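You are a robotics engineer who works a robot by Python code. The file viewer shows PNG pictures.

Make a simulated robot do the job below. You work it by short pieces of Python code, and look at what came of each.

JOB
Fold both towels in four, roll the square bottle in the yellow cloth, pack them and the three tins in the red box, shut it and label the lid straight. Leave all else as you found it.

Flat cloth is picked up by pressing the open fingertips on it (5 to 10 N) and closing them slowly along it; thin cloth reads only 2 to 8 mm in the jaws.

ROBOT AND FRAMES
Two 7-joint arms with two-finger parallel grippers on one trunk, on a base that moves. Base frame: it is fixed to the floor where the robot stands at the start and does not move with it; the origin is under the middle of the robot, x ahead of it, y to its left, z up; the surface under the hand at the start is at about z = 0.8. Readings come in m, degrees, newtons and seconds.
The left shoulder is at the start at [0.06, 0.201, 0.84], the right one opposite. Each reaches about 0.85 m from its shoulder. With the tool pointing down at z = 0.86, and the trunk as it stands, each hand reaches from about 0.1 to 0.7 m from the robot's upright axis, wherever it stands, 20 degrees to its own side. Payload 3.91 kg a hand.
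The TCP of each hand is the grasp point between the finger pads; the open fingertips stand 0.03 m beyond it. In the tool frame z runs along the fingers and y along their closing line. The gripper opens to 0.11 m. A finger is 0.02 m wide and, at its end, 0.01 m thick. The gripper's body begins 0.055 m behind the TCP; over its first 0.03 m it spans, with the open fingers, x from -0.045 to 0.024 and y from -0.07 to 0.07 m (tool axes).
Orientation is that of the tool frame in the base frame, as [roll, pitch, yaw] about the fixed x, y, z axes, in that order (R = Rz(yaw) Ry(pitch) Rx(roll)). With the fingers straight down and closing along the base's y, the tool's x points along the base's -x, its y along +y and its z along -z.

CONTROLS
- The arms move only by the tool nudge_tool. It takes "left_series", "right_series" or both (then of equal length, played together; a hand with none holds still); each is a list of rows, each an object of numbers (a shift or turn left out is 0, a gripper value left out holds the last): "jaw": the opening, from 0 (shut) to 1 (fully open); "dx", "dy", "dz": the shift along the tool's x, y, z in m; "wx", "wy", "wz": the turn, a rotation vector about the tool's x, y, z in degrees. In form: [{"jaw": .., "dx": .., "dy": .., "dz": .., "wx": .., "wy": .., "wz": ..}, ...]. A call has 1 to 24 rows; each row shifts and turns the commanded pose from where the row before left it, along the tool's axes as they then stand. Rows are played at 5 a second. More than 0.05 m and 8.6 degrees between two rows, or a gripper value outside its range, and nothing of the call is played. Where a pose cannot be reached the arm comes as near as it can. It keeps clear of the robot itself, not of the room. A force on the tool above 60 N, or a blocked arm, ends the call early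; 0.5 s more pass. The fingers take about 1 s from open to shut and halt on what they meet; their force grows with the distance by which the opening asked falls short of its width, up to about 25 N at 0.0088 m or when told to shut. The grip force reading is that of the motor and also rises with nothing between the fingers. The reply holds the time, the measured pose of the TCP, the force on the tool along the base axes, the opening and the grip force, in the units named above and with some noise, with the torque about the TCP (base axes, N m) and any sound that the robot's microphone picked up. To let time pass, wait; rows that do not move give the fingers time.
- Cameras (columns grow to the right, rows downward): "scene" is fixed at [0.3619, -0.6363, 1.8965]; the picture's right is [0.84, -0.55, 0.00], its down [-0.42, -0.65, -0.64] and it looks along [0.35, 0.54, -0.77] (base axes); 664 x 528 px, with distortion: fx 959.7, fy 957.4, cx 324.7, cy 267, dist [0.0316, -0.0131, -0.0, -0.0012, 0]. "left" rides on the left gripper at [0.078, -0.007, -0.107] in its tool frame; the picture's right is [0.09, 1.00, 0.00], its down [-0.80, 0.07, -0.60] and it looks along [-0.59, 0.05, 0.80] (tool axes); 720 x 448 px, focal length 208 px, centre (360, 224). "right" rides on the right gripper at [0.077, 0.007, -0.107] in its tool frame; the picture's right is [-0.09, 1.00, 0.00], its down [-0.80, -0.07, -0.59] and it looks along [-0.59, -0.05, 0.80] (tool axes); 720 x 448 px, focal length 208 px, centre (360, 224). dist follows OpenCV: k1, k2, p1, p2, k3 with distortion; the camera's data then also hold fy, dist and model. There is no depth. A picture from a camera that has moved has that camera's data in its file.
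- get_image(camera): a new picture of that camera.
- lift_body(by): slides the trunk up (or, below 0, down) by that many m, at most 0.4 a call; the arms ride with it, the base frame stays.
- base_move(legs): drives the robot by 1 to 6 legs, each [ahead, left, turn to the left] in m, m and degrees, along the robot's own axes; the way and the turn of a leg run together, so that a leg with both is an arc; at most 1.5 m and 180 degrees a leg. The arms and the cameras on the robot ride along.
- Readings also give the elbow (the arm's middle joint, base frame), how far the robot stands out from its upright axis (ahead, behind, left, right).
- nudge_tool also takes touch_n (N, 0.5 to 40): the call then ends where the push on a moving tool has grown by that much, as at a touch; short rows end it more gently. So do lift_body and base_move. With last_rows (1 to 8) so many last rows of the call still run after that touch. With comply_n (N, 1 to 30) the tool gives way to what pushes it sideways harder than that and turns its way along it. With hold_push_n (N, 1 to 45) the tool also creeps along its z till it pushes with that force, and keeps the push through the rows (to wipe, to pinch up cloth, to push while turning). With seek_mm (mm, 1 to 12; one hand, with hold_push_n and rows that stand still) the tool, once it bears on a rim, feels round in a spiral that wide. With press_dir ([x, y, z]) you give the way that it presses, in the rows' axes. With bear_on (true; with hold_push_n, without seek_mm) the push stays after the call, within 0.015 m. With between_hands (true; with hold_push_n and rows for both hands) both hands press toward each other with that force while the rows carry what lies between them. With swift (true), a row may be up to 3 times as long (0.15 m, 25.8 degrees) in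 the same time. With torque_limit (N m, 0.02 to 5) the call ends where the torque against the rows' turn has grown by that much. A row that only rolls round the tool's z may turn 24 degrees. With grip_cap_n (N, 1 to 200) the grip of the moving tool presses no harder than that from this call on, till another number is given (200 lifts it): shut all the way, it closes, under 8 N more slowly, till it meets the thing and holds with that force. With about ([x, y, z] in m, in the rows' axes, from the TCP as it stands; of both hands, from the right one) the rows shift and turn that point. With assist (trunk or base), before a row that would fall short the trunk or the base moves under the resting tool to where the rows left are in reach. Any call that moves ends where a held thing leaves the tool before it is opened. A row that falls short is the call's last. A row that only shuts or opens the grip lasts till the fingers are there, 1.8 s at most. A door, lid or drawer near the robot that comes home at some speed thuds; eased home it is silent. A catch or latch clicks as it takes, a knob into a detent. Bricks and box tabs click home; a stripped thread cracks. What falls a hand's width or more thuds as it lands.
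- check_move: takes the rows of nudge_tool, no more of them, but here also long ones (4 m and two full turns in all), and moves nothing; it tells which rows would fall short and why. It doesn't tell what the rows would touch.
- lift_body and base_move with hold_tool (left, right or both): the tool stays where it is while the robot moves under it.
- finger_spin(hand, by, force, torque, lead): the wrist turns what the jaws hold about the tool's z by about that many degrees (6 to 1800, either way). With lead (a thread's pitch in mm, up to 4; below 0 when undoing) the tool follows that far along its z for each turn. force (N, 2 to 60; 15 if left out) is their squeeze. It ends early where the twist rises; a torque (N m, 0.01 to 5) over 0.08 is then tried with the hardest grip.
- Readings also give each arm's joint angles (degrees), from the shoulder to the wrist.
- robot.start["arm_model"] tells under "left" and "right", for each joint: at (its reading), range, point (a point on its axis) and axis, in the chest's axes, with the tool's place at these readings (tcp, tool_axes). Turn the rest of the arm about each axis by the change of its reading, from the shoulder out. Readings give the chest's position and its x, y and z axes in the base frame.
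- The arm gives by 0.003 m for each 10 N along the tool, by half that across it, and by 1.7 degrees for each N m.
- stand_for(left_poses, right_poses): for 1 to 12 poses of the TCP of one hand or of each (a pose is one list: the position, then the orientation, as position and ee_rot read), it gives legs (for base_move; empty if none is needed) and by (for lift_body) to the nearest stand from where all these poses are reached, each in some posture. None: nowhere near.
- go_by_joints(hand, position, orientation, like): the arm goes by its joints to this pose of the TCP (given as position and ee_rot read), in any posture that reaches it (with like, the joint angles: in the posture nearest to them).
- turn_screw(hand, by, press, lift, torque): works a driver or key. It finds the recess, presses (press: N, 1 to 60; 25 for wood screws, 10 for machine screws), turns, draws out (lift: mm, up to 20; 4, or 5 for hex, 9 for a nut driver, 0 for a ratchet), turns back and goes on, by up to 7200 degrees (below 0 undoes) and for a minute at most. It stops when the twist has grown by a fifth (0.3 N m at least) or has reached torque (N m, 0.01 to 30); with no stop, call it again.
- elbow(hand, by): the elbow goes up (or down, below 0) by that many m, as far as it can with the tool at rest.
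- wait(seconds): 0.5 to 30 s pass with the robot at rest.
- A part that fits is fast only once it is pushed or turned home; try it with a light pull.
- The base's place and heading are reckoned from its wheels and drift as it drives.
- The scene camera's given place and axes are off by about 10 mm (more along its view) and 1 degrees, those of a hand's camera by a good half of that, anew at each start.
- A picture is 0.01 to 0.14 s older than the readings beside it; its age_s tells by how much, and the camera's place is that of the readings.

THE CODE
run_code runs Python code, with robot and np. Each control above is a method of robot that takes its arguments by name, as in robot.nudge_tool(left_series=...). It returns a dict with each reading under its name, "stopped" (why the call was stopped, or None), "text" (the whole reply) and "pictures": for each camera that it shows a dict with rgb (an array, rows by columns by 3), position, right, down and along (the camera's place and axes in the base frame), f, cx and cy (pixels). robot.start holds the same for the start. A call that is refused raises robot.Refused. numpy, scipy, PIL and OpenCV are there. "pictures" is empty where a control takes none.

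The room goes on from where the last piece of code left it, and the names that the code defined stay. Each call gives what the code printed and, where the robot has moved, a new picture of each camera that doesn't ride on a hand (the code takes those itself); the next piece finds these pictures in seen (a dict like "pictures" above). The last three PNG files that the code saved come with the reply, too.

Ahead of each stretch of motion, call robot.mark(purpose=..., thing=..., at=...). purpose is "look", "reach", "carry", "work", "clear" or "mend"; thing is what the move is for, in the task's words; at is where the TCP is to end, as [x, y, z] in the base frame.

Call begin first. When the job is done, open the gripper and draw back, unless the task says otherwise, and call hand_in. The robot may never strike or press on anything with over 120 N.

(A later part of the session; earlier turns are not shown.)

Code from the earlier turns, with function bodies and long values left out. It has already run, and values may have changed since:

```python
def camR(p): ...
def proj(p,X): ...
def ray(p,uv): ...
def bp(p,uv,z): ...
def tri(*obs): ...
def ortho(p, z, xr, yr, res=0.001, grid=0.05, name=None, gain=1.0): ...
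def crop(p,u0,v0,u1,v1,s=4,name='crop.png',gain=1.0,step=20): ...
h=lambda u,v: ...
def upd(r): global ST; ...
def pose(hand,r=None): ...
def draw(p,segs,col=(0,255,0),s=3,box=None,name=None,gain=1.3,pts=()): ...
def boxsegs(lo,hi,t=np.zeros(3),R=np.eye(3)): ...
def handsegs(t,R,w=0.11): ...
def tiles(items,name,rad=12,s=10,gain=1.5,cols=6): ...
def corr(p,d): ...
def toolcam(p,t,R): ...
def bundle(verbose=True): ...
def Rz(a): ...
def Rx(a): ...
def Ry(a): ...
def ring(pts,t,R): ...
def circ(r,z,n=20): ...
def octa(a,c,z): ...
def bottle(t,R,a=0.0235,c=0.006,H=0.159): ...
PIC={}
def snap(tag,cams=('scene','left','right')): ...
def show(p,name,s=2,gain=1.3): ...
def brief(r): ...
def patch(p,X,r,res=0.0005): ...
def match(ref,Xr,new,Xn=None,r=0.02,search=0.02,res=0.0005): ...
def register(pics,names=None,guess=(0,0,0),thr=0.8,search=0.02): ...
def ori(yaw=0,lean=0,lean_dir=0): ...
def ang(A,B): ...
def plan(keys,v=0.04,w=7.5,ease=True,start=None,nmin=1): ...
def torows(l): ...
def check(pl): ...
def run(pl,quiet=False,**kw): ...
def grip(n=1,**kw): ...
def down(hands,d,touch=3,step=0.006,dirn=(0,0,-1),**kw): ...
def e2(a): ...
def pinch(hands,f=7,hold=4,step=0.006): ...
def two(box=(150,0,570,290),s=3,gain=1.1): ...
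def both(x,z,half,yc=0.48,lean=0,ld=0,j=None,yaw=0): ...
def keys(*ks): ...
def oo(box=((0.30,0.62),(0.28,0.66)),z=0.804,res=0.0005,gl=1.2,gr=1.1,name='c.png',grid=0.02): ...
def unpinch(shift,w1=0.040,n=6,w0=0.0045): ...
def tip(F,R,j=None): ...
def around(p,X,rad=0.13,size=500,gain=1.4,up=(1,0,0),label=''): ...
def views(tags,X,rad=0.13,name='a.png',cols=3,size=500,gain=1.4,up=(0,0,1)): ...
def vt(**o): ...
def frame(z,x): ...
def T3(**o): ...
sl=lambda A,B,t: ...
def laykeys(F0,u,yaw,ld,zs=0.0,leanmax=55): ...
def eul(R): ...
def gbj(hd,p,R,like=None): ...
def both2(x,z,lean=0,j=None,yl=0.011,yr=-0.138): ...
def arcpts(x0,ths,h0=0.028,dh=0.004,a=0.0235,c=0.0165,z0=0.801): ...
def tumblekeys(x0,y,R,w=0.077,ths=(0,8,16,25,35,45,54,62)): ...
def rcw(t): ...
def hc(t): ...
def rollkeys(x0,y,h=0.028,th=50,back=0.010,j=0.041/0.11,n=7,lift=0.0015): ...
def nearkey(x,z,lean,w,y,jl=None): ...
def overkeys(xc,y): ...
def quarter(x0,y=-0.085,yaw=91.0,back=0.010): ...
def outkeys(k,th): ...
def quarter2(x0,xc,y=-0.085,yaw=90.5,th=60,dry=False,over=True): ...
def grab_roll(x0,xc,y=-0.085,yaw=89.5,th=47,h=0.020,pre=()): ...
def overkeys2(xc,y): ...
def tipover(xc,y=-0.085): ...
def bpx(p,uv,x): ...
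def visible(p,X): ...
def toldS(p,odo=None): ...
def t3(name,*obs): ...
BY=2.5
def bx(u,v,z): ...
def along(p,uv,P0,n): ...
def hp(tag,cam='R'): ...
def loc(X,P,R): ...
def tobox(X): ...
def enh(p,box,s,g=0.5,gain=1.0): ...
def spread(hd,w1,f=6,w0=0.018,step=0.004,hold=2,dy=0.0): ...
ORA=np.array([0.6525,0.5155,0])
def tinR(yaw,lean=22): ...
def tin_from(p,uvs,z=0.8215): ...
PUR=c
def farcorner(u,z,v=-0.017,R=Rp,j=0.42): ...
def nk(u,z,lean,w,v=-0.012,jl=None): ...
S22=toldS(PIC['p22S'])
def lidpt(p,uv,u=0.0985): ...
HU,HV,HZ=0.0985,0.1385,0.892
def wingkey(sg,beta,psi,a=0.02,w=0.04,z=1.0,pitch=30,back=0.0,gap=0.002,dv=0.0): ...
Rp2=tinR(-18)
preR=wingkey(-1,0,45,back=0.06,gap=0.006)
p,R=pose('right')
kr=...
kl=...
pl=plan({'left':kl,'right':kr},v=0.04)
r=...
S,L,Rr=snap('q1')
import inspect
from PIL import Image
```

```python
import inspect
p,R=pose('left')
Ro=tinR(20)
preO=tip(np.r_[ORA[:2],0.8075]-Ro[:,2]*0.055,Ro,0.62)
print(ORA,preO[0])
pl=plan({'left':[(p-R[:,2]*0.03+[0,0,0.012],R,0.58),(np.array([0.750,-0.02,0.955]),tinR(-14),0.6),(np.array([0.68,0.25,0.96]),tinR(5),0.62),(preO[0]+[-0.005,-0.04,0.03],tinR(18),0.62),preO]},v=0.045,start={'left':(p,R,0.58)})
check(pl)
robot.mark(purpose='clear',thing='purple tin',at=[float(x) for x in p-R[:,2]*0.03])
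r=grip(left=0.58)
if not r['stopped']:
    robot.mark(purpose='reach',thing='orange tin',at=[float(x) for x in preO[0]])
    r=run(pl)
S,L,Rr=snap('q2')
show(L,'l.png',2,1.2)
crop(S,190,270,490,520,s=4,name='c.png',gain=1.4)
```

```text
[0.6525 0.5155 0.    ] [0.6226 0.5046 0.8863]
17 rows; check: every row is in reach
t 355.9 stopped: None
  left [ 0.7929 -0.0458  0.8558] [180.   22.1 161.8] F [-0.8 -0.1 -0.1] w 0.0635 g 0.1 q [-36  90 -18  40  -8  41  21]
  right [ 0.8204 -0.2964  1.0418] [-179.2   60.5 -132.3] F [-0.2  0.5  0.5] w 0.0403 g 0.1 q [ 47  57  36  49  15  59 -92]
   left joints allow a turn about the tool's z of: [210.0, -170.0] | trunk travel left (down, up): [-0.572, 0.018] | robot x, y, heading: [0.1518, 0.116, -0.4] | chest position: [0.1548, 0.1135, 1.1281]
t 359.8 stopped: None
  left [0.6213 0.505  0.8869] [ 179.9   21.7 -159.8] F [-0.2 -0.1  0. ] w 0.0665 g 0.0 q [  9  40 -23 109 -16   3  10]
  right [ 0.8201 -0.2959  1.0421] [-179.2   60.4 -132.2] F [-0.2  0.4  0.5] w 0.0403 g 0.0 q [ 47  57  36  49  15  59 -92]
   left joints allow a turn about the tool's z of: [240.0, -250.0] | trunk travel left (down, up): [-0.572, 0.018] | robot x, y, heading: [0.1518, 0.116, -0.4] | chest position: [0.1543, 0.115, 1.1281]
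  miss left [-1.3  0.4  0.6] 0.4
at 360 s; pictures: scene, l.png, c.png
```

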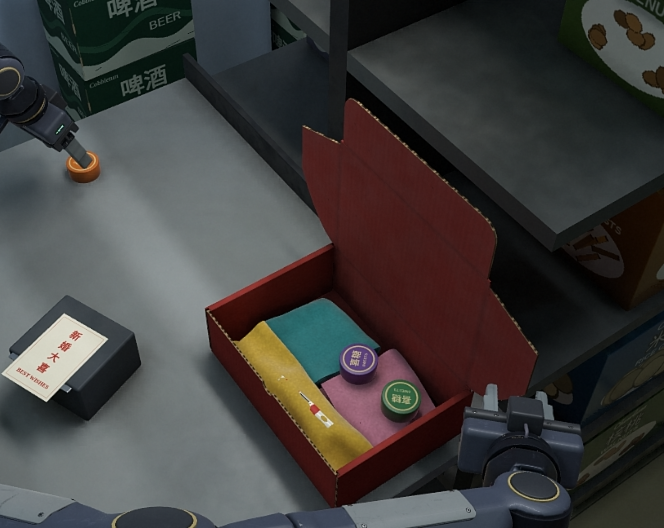

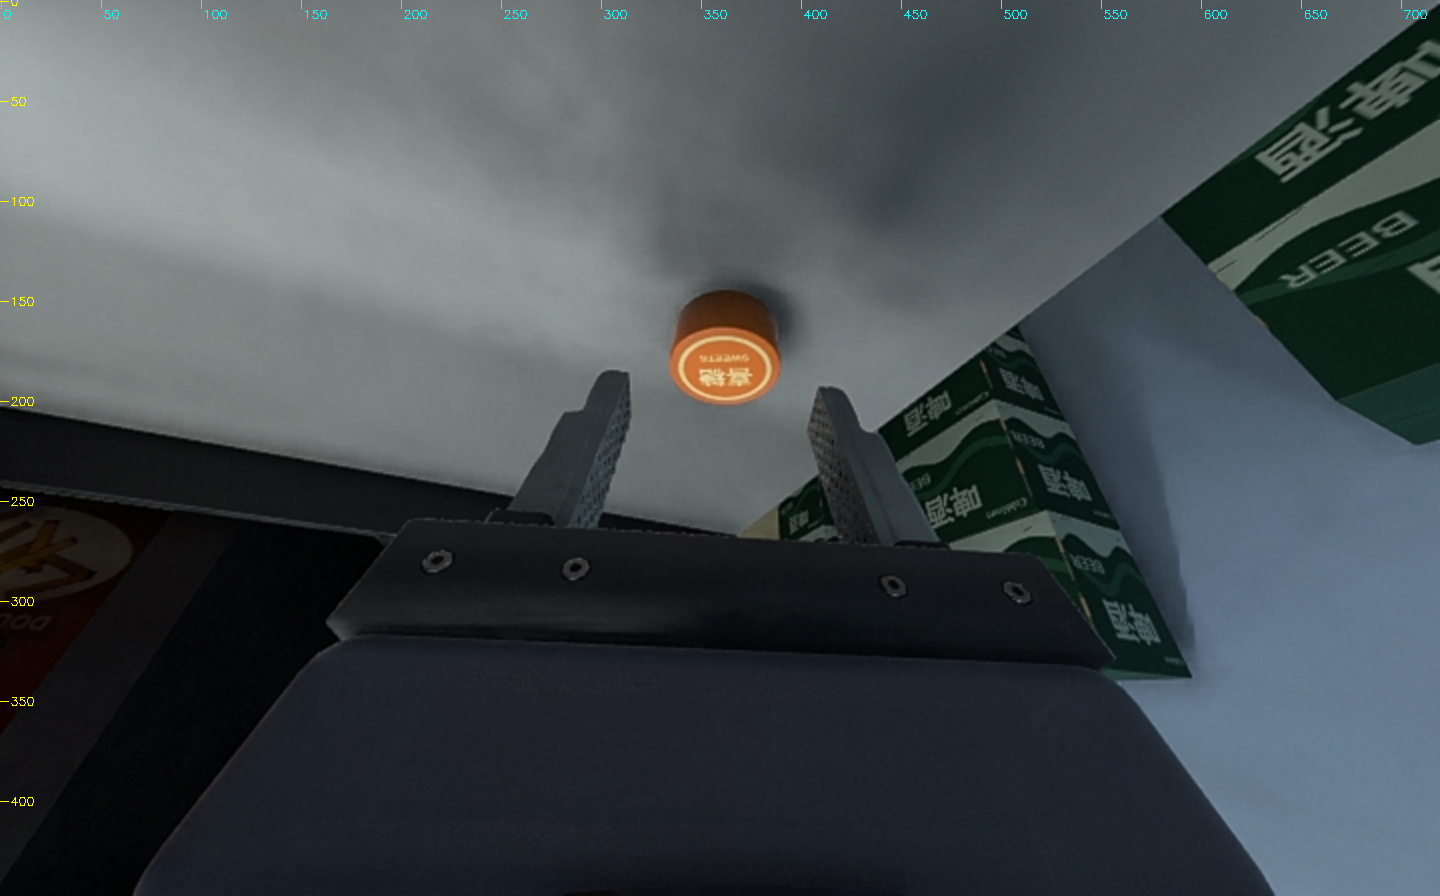

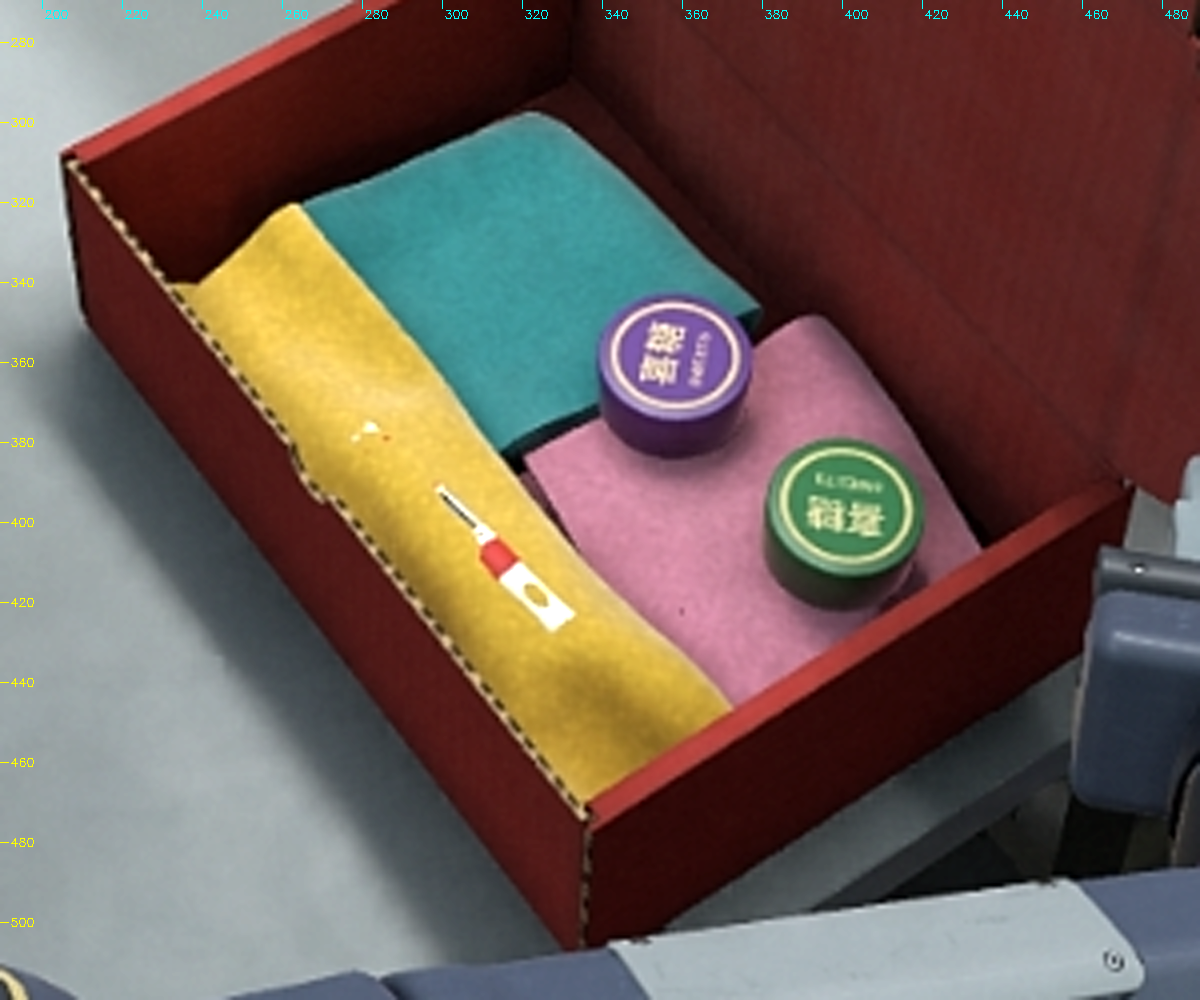

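```python
crop(L,320,130,410,215,s=10,name='c.png',gain=1.3,step=10)
```

```text
at 360 s; pictures: c.png
```

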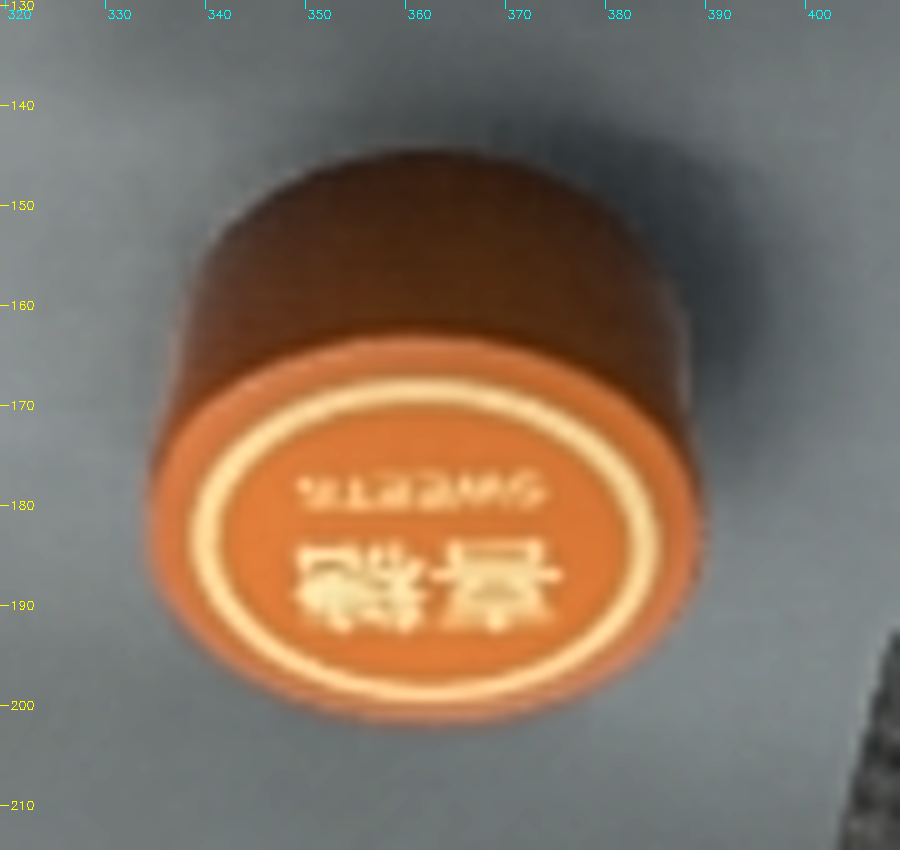

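```python
for z in (0.8215,0.826,0.83):
    print(z,tin_from(L,[(340,183),(361.5,168.5),(384,184),(362,199)],z), tin_from(L,[(334,182),(361.5,163),(390,184),(362,202)],z))
St=toldS(S)
X=t3('ora',(L,(361.8,184.5)),(St,(83.5,163)))
print(tobox(bp(St,np.array([358.,358.5]),0.843)),tobox(bp(St,np.array([400.5,396.5]),0.843)))
```

```text
0.8215 (array([0.6533, 0.5178, 0.    ]), np.float64(0.020273011804456904)) (array([0.6528, 0.5176, 0.    ]), np.float64(0.02568220551163703))
0.826 (array([0.6488, 0.5158, 0.    ]), np.float64(0.01958048421546776)) (array([0.6484, 0.5156, 0.    ]), np.float64(0.024804899463824283))
0.83 (array([0.6448, 0.5141, 0.    ]), np.float64(0.018964904136345363)) (array([0.6444, 0.5138, 0.    ]), np.float64(0.024025071865789872))
ora [0.6543 0.5176 0.8178] [[np.float64(-0.5), np.float64(-1.7)], [np.float64(0.1), np.float64(-1.0)]]
[ 0.0359 -0.0049  0.843 ] [ 0.0454 -0.0837  0.843 ]
at 360 s; pictures: none, as the robot has not moved
```

```python
ORA=np.array([0.6528,0.5175,0])
g=tip(ORA+[0,0,0.8075],Ro,0.62)
robot.mark(purpose='reach',thing='orange tin',at=[float(x) for x in g[0]])
r=run(plan({'left':[g]},v=0.025))
if not r['stopped']: r=grip(left=0.044/0.11)
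# plan the carry (not played yet)
Rq=tinR(-42)
fin=tip(bx(0.04,0.068,0.838),Rq,0.4)
pre=(fin[0]-Rq[:,2]*0.05+[-0.004,0.012,0.025],tinR(-45),0.4)
p,R=pose('left')
plC=plan({'left':[(p+[-0.002,-0.01,0.05],R,0.4),(np.array([0.69,0.32,0.95]),tinR(-12),0.4),pre]},v=0.045)
check(plC); print(pre[0],fin[0]); check(plan({'left':[pre,fin]}))
S,L,Rr=snap('q3'); show(L,'l.png',1,1.2)
```

```text
t 361.0 stopped: None
  left [0.6425 0.5131 0.8359] [ 179.9   22.3 -160.3] F [-0.6 -0.2  0. ] w 0.0665 g 0.1 q [ 13  49 -21 103 -16  -1   9]
  right [ 0.8201 -0.2958  1.0421] [-179.2   60.4 -132.2] F [-0.2  0.3  0.5] w 0.0403 g 0.0 q [ 47  57  36  49  15  59 -92]
   left joints allow a turn about the tool's z of: [290.0, -270.0] | trunk travel left (down, up): [-0.572, 0.018] | robot x, y, heading: [0.1518, 0.116, -0.4] | chest position: [0.1545, 0.1151, 1.1281]
  miss left [ 0.3 -0.6  0.6] 0.4
t 361.8 stopped: None
  left [0.6425 0.5134 0.8355] [ 179.9   22.3 -160.3] F [-0.8 -0.2 -0.2] w 0.0494 g 14.4 q [ 13  49 -21 103 -16  -1   9]
  right [ 0.8202 -0.2958  1.0421] [-179.2   60.4 -132.2] F [-0.1  0.3  0.4] w 0.0403 g 0.1 q [ 47  57  36  49  15  59 -92]
   left joints allow a turn about the tool's z of: [290.0, -270.0] | trunk travel left (down, up): [-0.572, 0.018] | robot x, y, heading: [0.1518, 0.116, -0.4] | chest position: [0.1544, 0.1151, 1.1281]
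14 rows; check: every row is in reach
[0.7752 0.0557 0.9372] [0.7931 0.0312 0.8658]
19 rows; check: every row is in reach
at 362 s; pictures: scene, l.png
```

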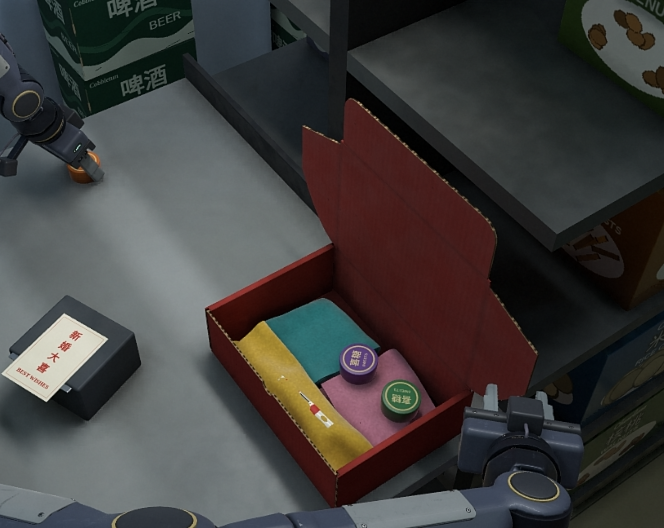

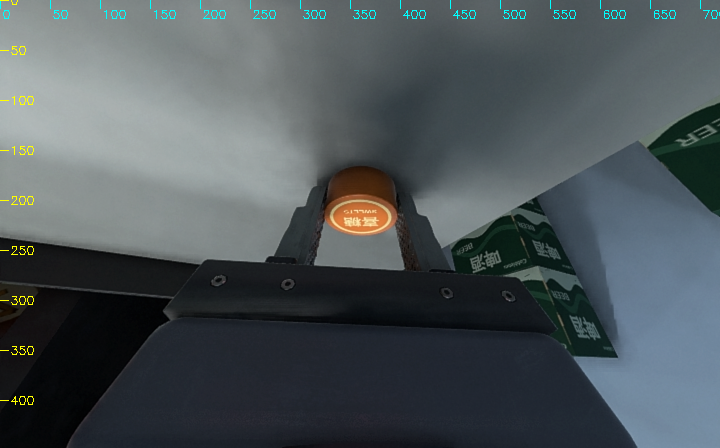

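```python
pre=(pre[0]+[0,-0.003,0.004],pre[1],0.4)
plC=plan({'left':[(p+[-0.002,-0.01,0.05],R,0.4),(np.array([0.69,0.32,0.965]),tinR(-12),0.4),(np.array([0.752,0.13,0.962]),tinR(-36),0.4),pre]},v=0.045)
for k in plC['left'][-6:]: print(tobox(k[0]+0.03*k[1][:,2]))
robot.mark(purpose='carry',thing='orange tin',at=[float(x) for x in fin[0]])
r=run(plC)
S,L,Rr=snap('q4'); show(L,'l.png',2,1.6)
```

```text
[-0.0225  0.2697  0.9365]
[-0.0113  0.2283  0.9358]
[-0.0005  0.1874  0.9347]
[0.0094 0.1472 0.9314]
[0.0186 0.1076 0.9195]
[0.0226 0.0899 0.9134]
t 365.1 stopped: None
  left [0.7762 0.0529 0.9426] [180.   22.1 135.3] F [-0.1  0.  -0.7] w 0.0494 g 14.9 q [-19  66   4  65 -22  38 -11]
  right [ 0.8201 -0.2963  1.042 ] [-179.2   60.4 -132.3] F [-0.2  0.3  0.5] w 0.0403 g 0.0 q [ 47  57  36  49  15  59 -92]
   left joints allow a turn about the tool's z of: [180.0, -220.0] | trunk travel left (down, up): [-0.572, 0.018] | robot x, y, heading: [0.1518, 0.116, -0.4] | chest position: [0.1548, 0.114, 1.1281]
  miss left [1.  0.2 1.4] 0.3
at 365 s; pictures: scene, l.png
```

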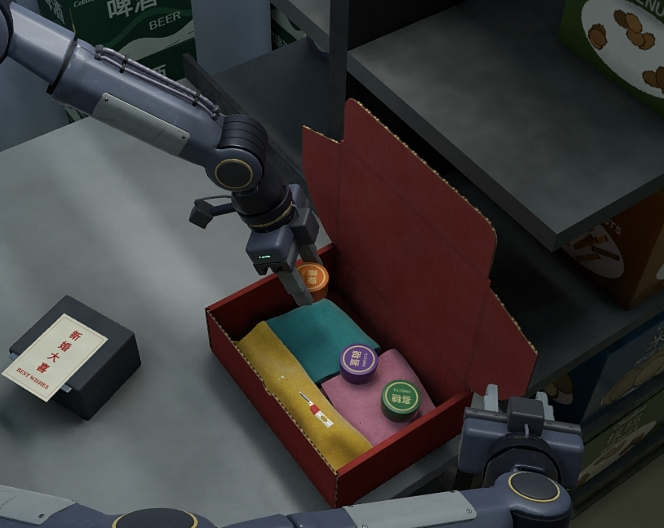

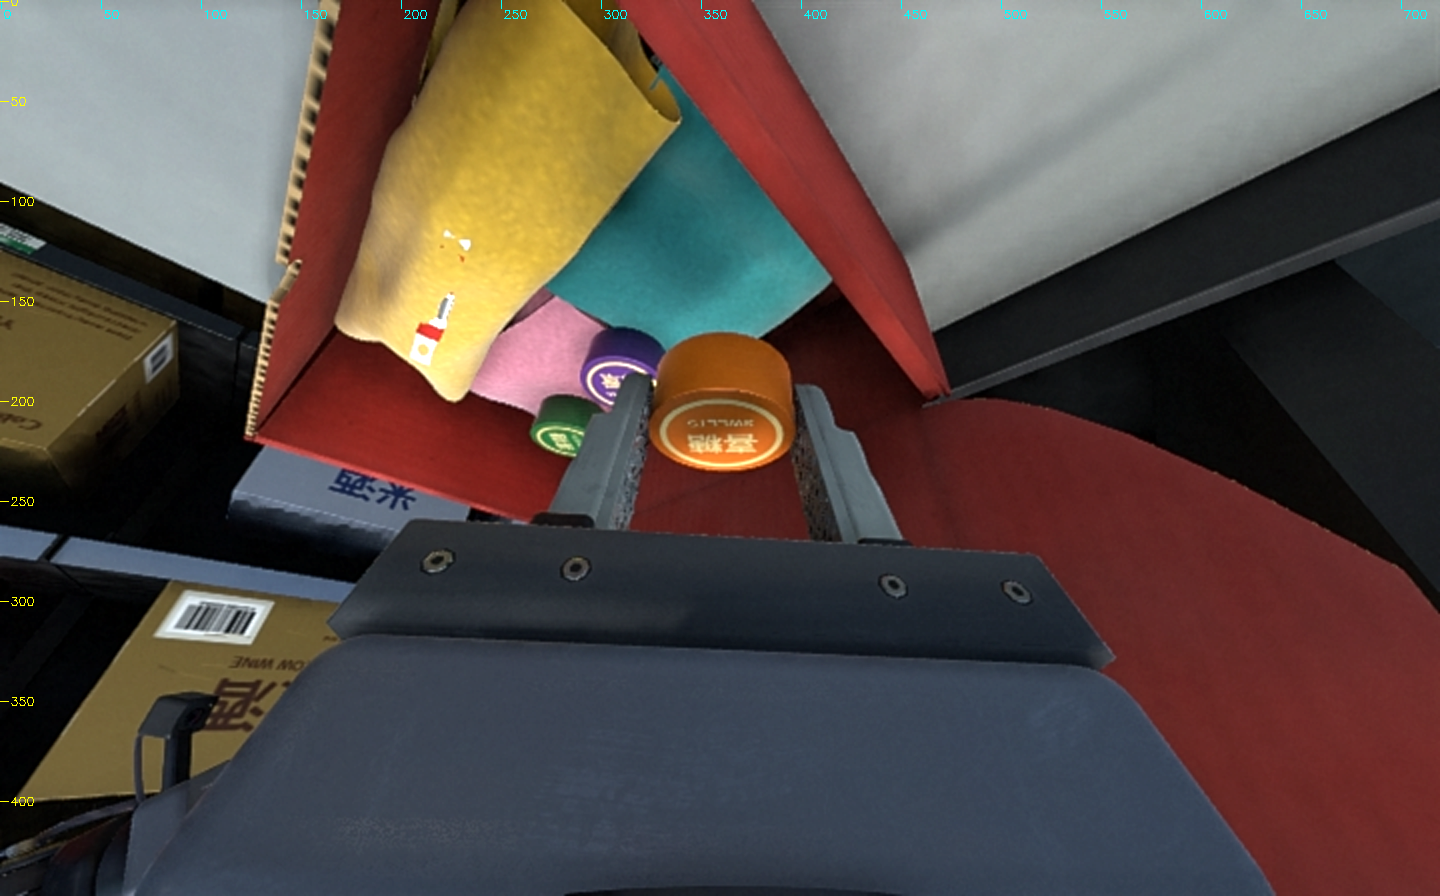

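```python
crop(L,110,0,350,230,s=5,name='c.png',gain=1.3,step=20)
St=toldS(S)
print('cam',tobox(L['position']))
# overlay lines along v at given u,z
segs=[]
def vline(u,z,v0=-0.14,v1=0.14): return [(bx(u,a,z),bx(u,b,z)) for a,b in zip(np.linspace(v0,v1,15)[:-1],np.linspace(v0,v1,15)[1:])]
draw(L,vline(-0.1005,0.892)+vline(-0.1005,0.803)+vline(-0.1005,0.83),s=5,box=(110,0,350,230),name='d.png')
crop(St,220,300,400,480,s=6,name='e.png',gain=1.2,step=20)
```

```text
cam [-0.0632  0.1731  1.0082]
at 365 s; pictures: c.png, d.png, e.png
```

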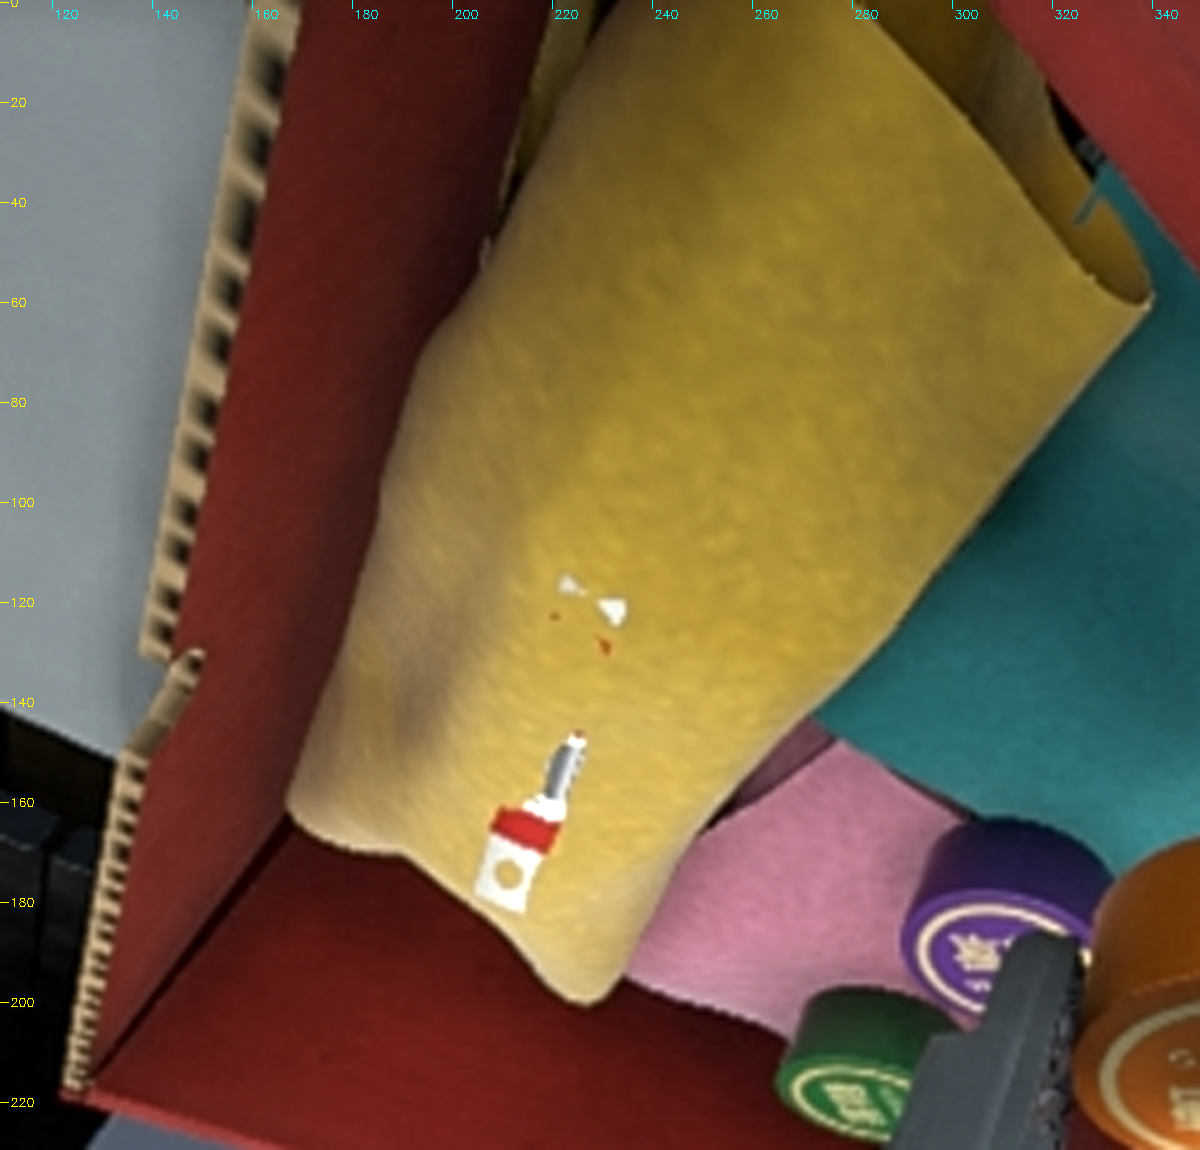

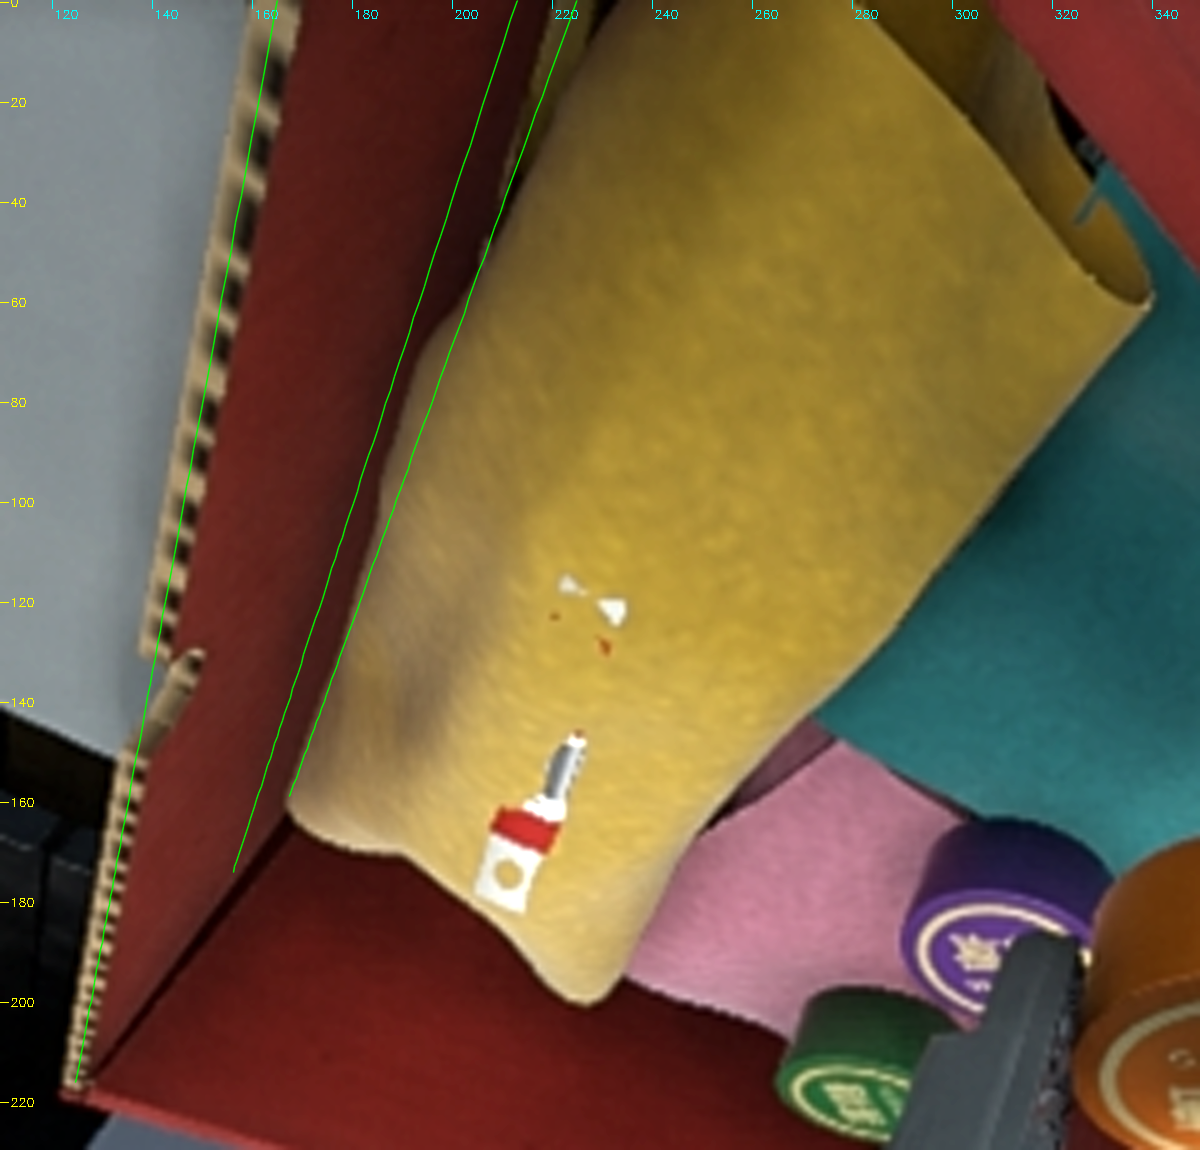

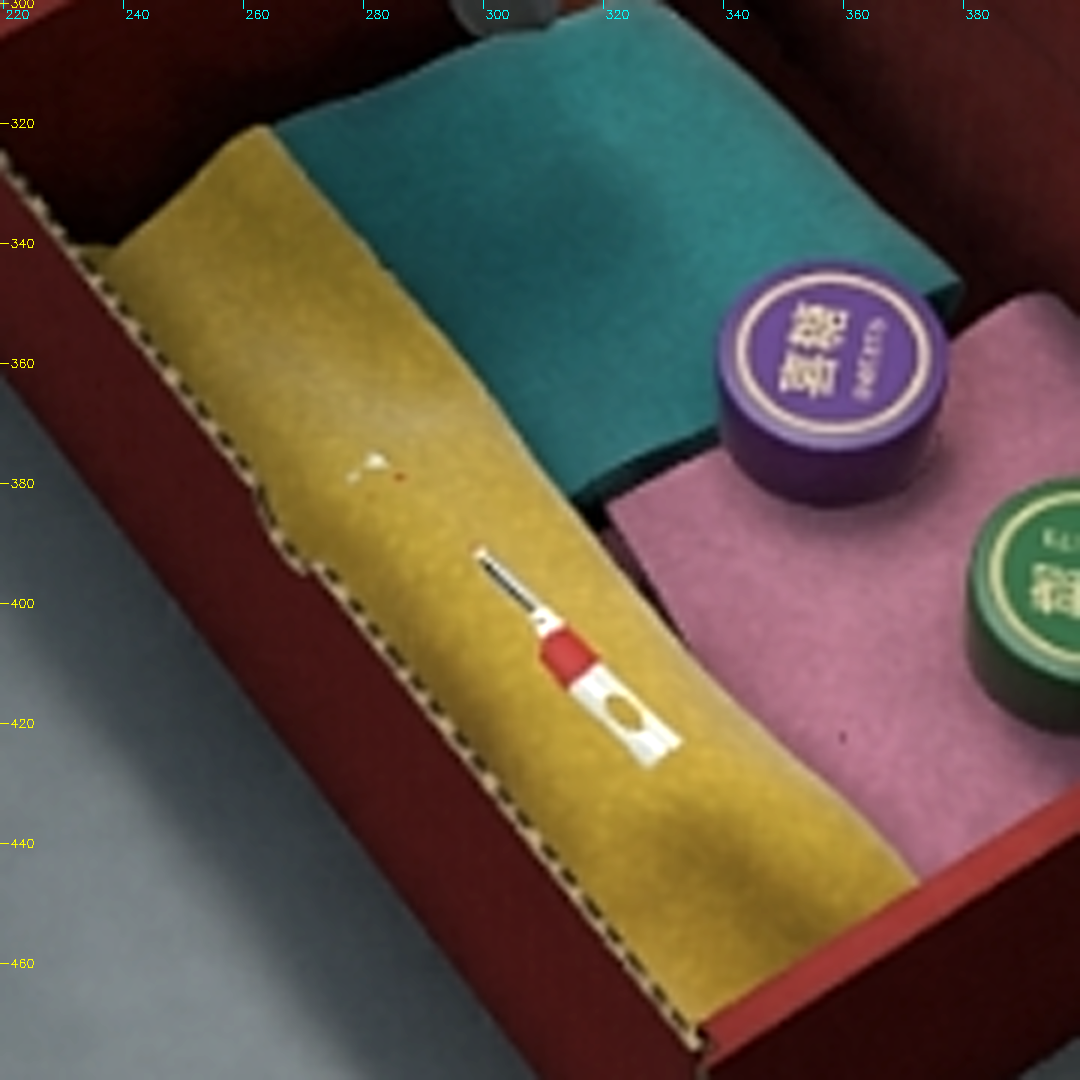

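```python
S2=toldS(PIC['q2S'])
for nm,uv in dict(tealLf=(266,320),tealLm=(290,309),tealLb=(322,297.5),tealRb=(379,347),tealRf=(315,382),pinkLf=(321,383),pinkLb=(393,349),pinkRb=(434,406),pinkF=(333,406),rollL=(262,320.5),rollL2=(238,340)).items():
    print(nm,[tobox(bp(S2,np.array(uv,float),z)).round(3) for z in (0.812,0.82)])
L1=PIC['q1L']
for nm,uv in dict(p1=(180,173),p2=(205,187),p3=(238,211),t1=(706,36),t2=(625,107),t3=(548,189),r1=(150,177),r2=(122,145),r3=(62,72)).items():
    print(nm,[tobox(bp(L1,np.array(uv,float),z)).round(3) for z in (0.812,0.82,0.83)])
L4=PIC['q4L']
t3('rollfar-left',(L4,(339.5,59.5)),(St,(263,320.5)))
print(tobox(t3('rollfar-left',(L4,(339.5,59.5)),(St,(263,320.5)))))
print(tobox(t3('hole',(L4,(210.7,174)),(St,(323,418)))), tobox(t3('tipred',(L4,(224.5,146)),(St,(298.7,390.3)))),tobox(t3('red',(L4,(230,128.7)),(St,(285.6,378.6)))))
show(L1,'a.png',2,2.2)
```

```text
tealLf [array([-0.017,  0.138,  0.812]), array([-0.02 ,  0.133,  0.82 ])]
tealLm [array([0.021, 0.135, 0.812]), array([0.018, 0.13 , 0.82 ])]
tealLb [array([0.071, 0.126, 0.812]), array([0.067, 0.121, 0.82 ])]
tealRb [array([0.085, 0.011, 0.812]), array([0.081, 0.006, 0.82 ])]
tealRf [array([-0.02 ,  0.014,  0.812]), array([-0.023,  0.01 ,  0.82 ])]
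pinkLf [array([-0.015,  0.008,  0.812]), array([-0.018,  0.004,  0.82 ])]
pinkLb [array([ 0.099, -0.003,  0.812]), array([ 0.095, -0.007,  0.82 ])]
pinkRb [array([ 0.086, -0.106,  0.812]), array([ 0.083, -0.11 ,  0.82 ])]
pinkF [array([-0.022, -0.03 ,  0.812]), array([-0.025, -0.034,  0.82 ])]
rollL [array([-0.022,  0.141,  0.812]), array([-0.025,  0.136,  0.82 ])]
rollL2 [array([-0.068,  0.132,  0.812]), array([-0.07 ,  0.126,  0.82 ])]
p1 [array([-0.006, -0.134,  0.812]), array([-0.011, -0.122,  0.82 ]), array([-0.018, -0.107,  0.83 ])]
p2 [array([ 0.011, -0.13 ,  0.812]), array([ 0.005, -0.118,  0.82 ]), array([-0.003, -0.104,  0.83 ])]
p3 [array([ 0.046, -0.13 ,  0.812]), array([ 0.037, -0.118,  0.82 ]), array([ 0.026, -0.103,  0.83 ])]
t1 [array([-0.009,  0.148,  0.812]), array([-0.014,  0.14 ,  0.82 ]), array([-0.02 ,  0.129,  0.83 ])]
t2 [array([0.018, 0.139, 0.812]), array([0.011, 0.131, 0.82 ]), array([0.002, 0.121, 0.83 ])]
t3 [array([0.08 , 0.13 , 0.812]), array([0.068, 0.123, 0.82 ]), array([0.054, 0.114, 0.83 ])]
r1 [array([-0.009, -0.162,  0.812]), array([-0.014, -0.148,  0.82 ]), array([-0.02, -0.13,  0.83])]
r2 [array([-0.035, -0.147,  0.812]), array([-0.038, -0.134,  0.82 ]), array([-0.042, -0.118,  0.83 ])]
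r3 [array([-0.072, -0.123,  0.812]), array([-0.072, -0.112,  0.82 ]), array([-0.072, -0.098,  0.83 ])]
rollfar-left [0.7269 0.0715 0.8443] [[np.float64(-0.8), np.float64(-1.6)], [np.float64(0.6), np.float64(-0.3)]]
rollfar-left [0.7269 0.0715 0.8443] [[np.float64(-0.8), np.float64(-1.6)], [np.float64(0.6), np.float64(-0.3)]]
[-0.0324  0.119   0.8443]
hole [ 0.7102 -0.1052  0.8511] [[np.float64(-0.6), np.float64(-0.6)], [np.float64(0.5), np.float64(-0.3)]]
tipred [ 0.7056 -0.0544  0.8517] [[np.float64(-0.4), np.float64(-0.4)], [np.float64(0.3), np.float64(-0.1)]]
red [ 0.701  -0.0307  0.8526] [[np.float64(-1.0), np.float64(-1.1)], [np.float64(0.6), np.float64(-0.3)]]
[-0.0568 -0.0568  0.8511] [-0.0592 -0.0058  0.8517] [-0.0628  0.018   0.8526]
at 365 s; pictures: a.png
```

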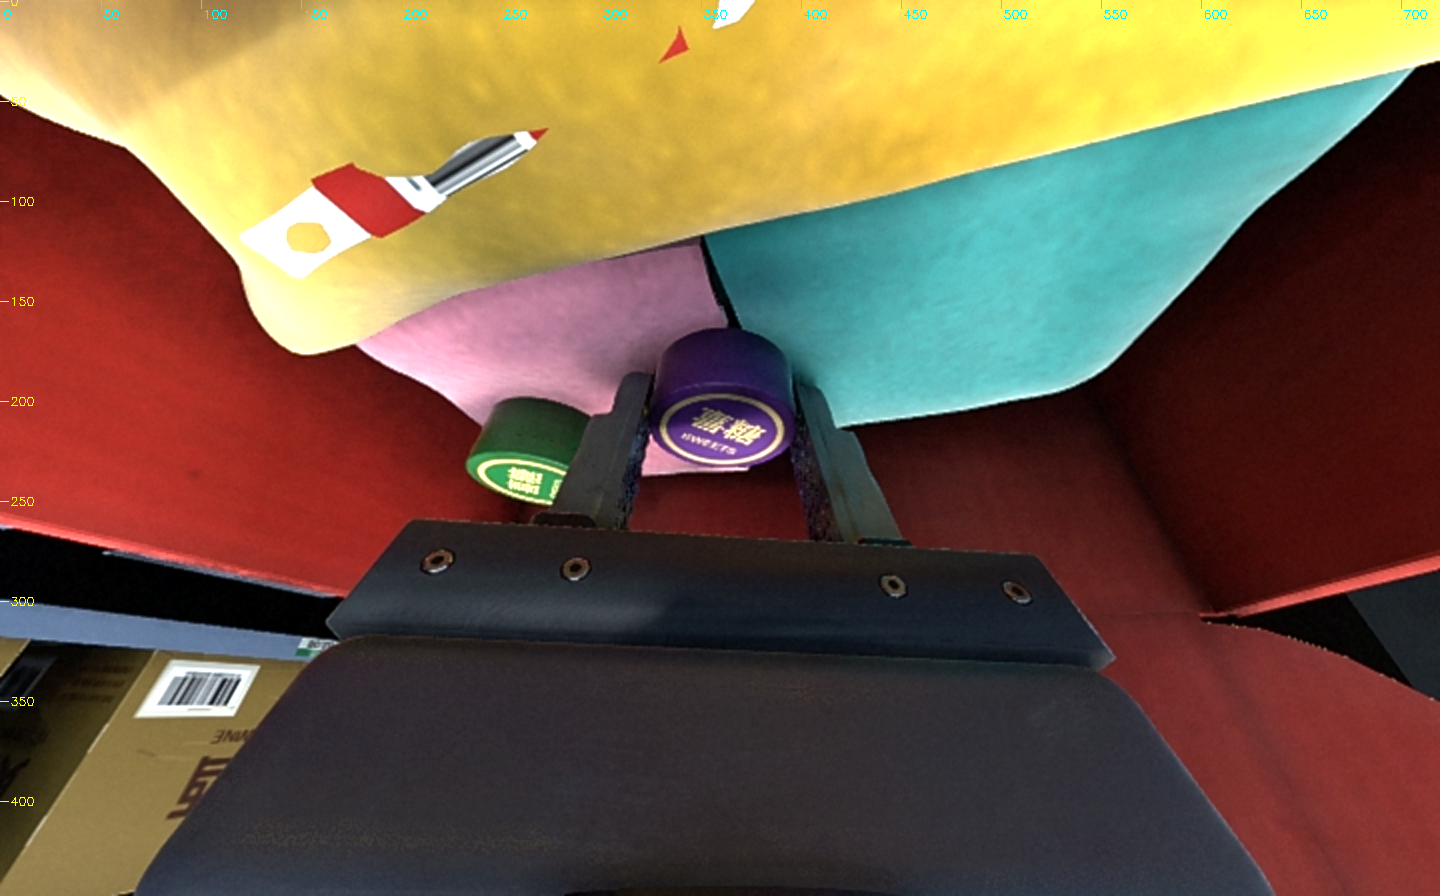

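```python
Rq=tinR(-24)
fin=tip(bx(0.04,0.064,0.838),Rq,0.4)
p,R=pose('left')
pl=plan({'left':[(fin[0]+[-0.004,0.003,0.03],tinR(-28),0.4),fin]},v=0.03)
check(pl)
robot.mark(purpose='carry',thing='orange tin',at=[float(x) for x in fin[0]-[0,0,0.01]])
r=run(pl)
if not r['stopped']: r=down(['left'],0.014,touch=2,step=0.004)
print(tobox(pose('left')[0]+0.03*pose('left')[1][:,2]))
S,L,Rr=snap('q5'); show(L,'l.png',2,1.6)
```

```text
5 rows; check: every row is in reach
t 366.5 stopped: None
  left [0.791  0.0244 0.8657] [-179.7   22.1  155.9] F [-0.4 -0.1 -0.5] w 0.0494 g 14.7 q [-27  79  -8  57 -20  32  14]
  right [ 0.8201 -0.2963  1.042 ] [-179.2   60.5 -132.3] F [-0.3  0.4  0.6] w 0.0403 g 0.1 q [ 47  57  36  49  15  59 -92]
   left joints allow a turn about the tool's z of: [200.0, -190.0] | trunk travel left (down, up): [-0.572, 0.018] | robot x, y, heading: [0.1518, 0.116, -0.4] | chest position: [0.1548, 0.1137, 1.1281]
  miss left [-0.4  0.1 -0.1] 0.4
t 368.0 stopped: stopped in row 4 (left hand): the force on the tool changed by as much as was asked; the commanded pose now lies on the row's line, as far along as the tool got
  left [0.7912 0.0244 0.856 ] [-179.8   22.1  155.8] F [ 0.  -0.1  1. ] w 0.0494 g 14.6 q [-26  80  -8  56 -20  31  14]
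  right [ 0.8203 -0.2964  1.0417] [-179.2   60.5 -132.3] F [-0.4  0.3  0.4] w 0.0403 g 0.1 q [ 47  57  36  49  15  59 -92]
   left joints allow a turn about the tool's z of: [200.0, -190.0] | trunk travel left (down, up): [-0.572, 0.018] | robot x, y, heading: [0.1518, 0.116, -0.4] | chest position: [0.1547, 0.1137, 1.1281] | stopped in row 4 (left hand): the force on the tool changed by as much as was asked; the commanded pose now lies on the row's line, as far along as the tool got
  miss left [0.2 0.  4.3] 0.1
[0.0398 0.064  0.8282]
at 368 s; pictures: scene, l.png
```

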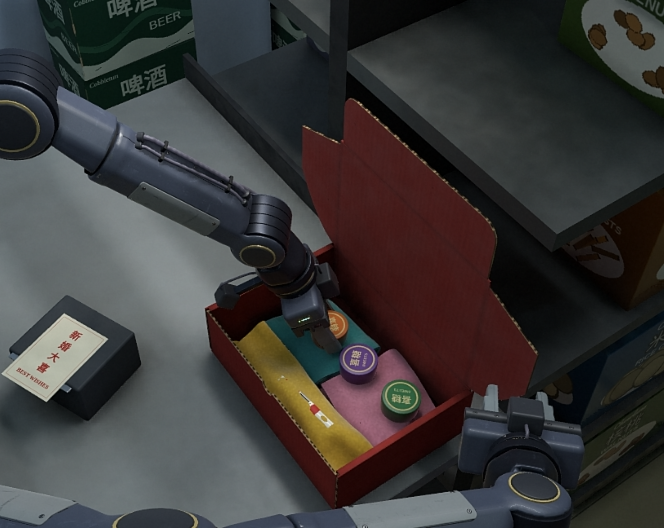

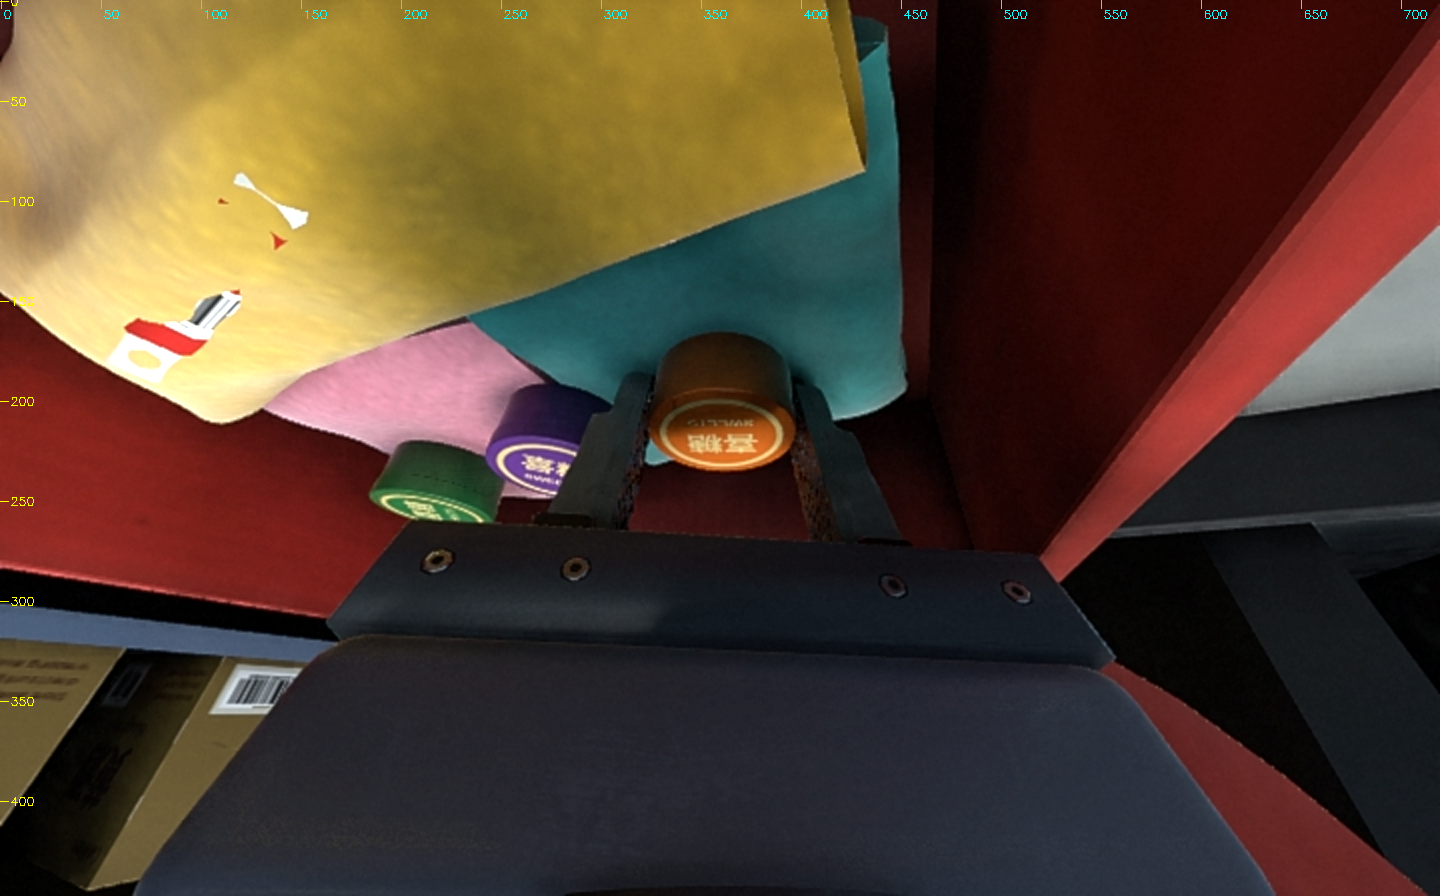

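```python
p,R=pose('left')
preL=wingkey(1,0,45,back=0.06,gap=0.006)
print(preL[0],tobox(preL[0]))
pl=plan({'left':[(p-R[:,2]*0.03+[0,0,0.012],R,0.58),(np.array([0.768,0.05,0.96]),ori(-28,30,-28),0.5),(np.array([0.775,0.13,1.025]),ori(-38,50,-38),0.4),preL]},v=0.04,start={'left':(p,R,0.58)})
c=check(pl)
if 'every row is in reach' in c['text']:
    robot.mark(purpose='clear',thing='orange tin',at=[float(x) for x in p-R[:,2]*0.03])
    r=grip(left=0.58)
    if not r['stopped']:
        robot.mark(purpose='reach',thing='left wing of the lid',at=[float(x) for x in preL[0]])
        r=run(pl)
S,L,Rr=snap('q6'); show(L,'l.png',2,1.6); show(Rr,'r.png',2,1.6)
```

```text
[0.8011 0.2074 1.045 ] [0.0476 0.2516 1.045 ]
9 rows; check: every row is in reach
t 368.8 stopped: None
  left [0.7912 0.0241 0.8548] [-179.8   22.   155.8] F [-0.4 -0.5  0.1] w 0.0634 g 0.0 q [-26  80  -8  56 -20  32  14]
  right [ 0.8202 -0.2964  1.0419] [-179.2   60.5 -132.3] F [-0.3  0.4  0.5] w 0.0403 g 0.1 q [ 47  57  36  49  15  59 -92]
   left joints allow a turn about the tool's z of: [200.0, -190.0] | trunk travel left (down, up): [-0.572, 0.018] | robot x, y, heading: [0.1518, 0.116, -0.4] | chest position: [0.1548, 0.1137, 1.1281]
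t 371.8 stopped: None
  left [0.8012 0.206  1.0444] [180.   59.6 137.5] F [-0.8 -0.9 -1.8] w 0.0395 g 0.0 q [ 29  53  44  91 -40   7 -23]
  right [ 0.8202 -0.296   1.042 ] [-179.2   60.4 -132.3] F [0.  0.4 0.5] w 0.0403 g 0.1 q [ 47  57  36  49  15  59 -92]
   left joints allow a turn about the tool's z of: [180.0, -300.0] | trunk travel left (down, up): [-0.572, 0.018] | robot x, y, heading: [0.1518, 0.116, -0.4] | chest position: [0.1546, 0.1149, 1.1281]
  miss left [ 0.1 -1.4 -0.6] 0.4
at 372 s; pictures: scene, l.png, r.png
```

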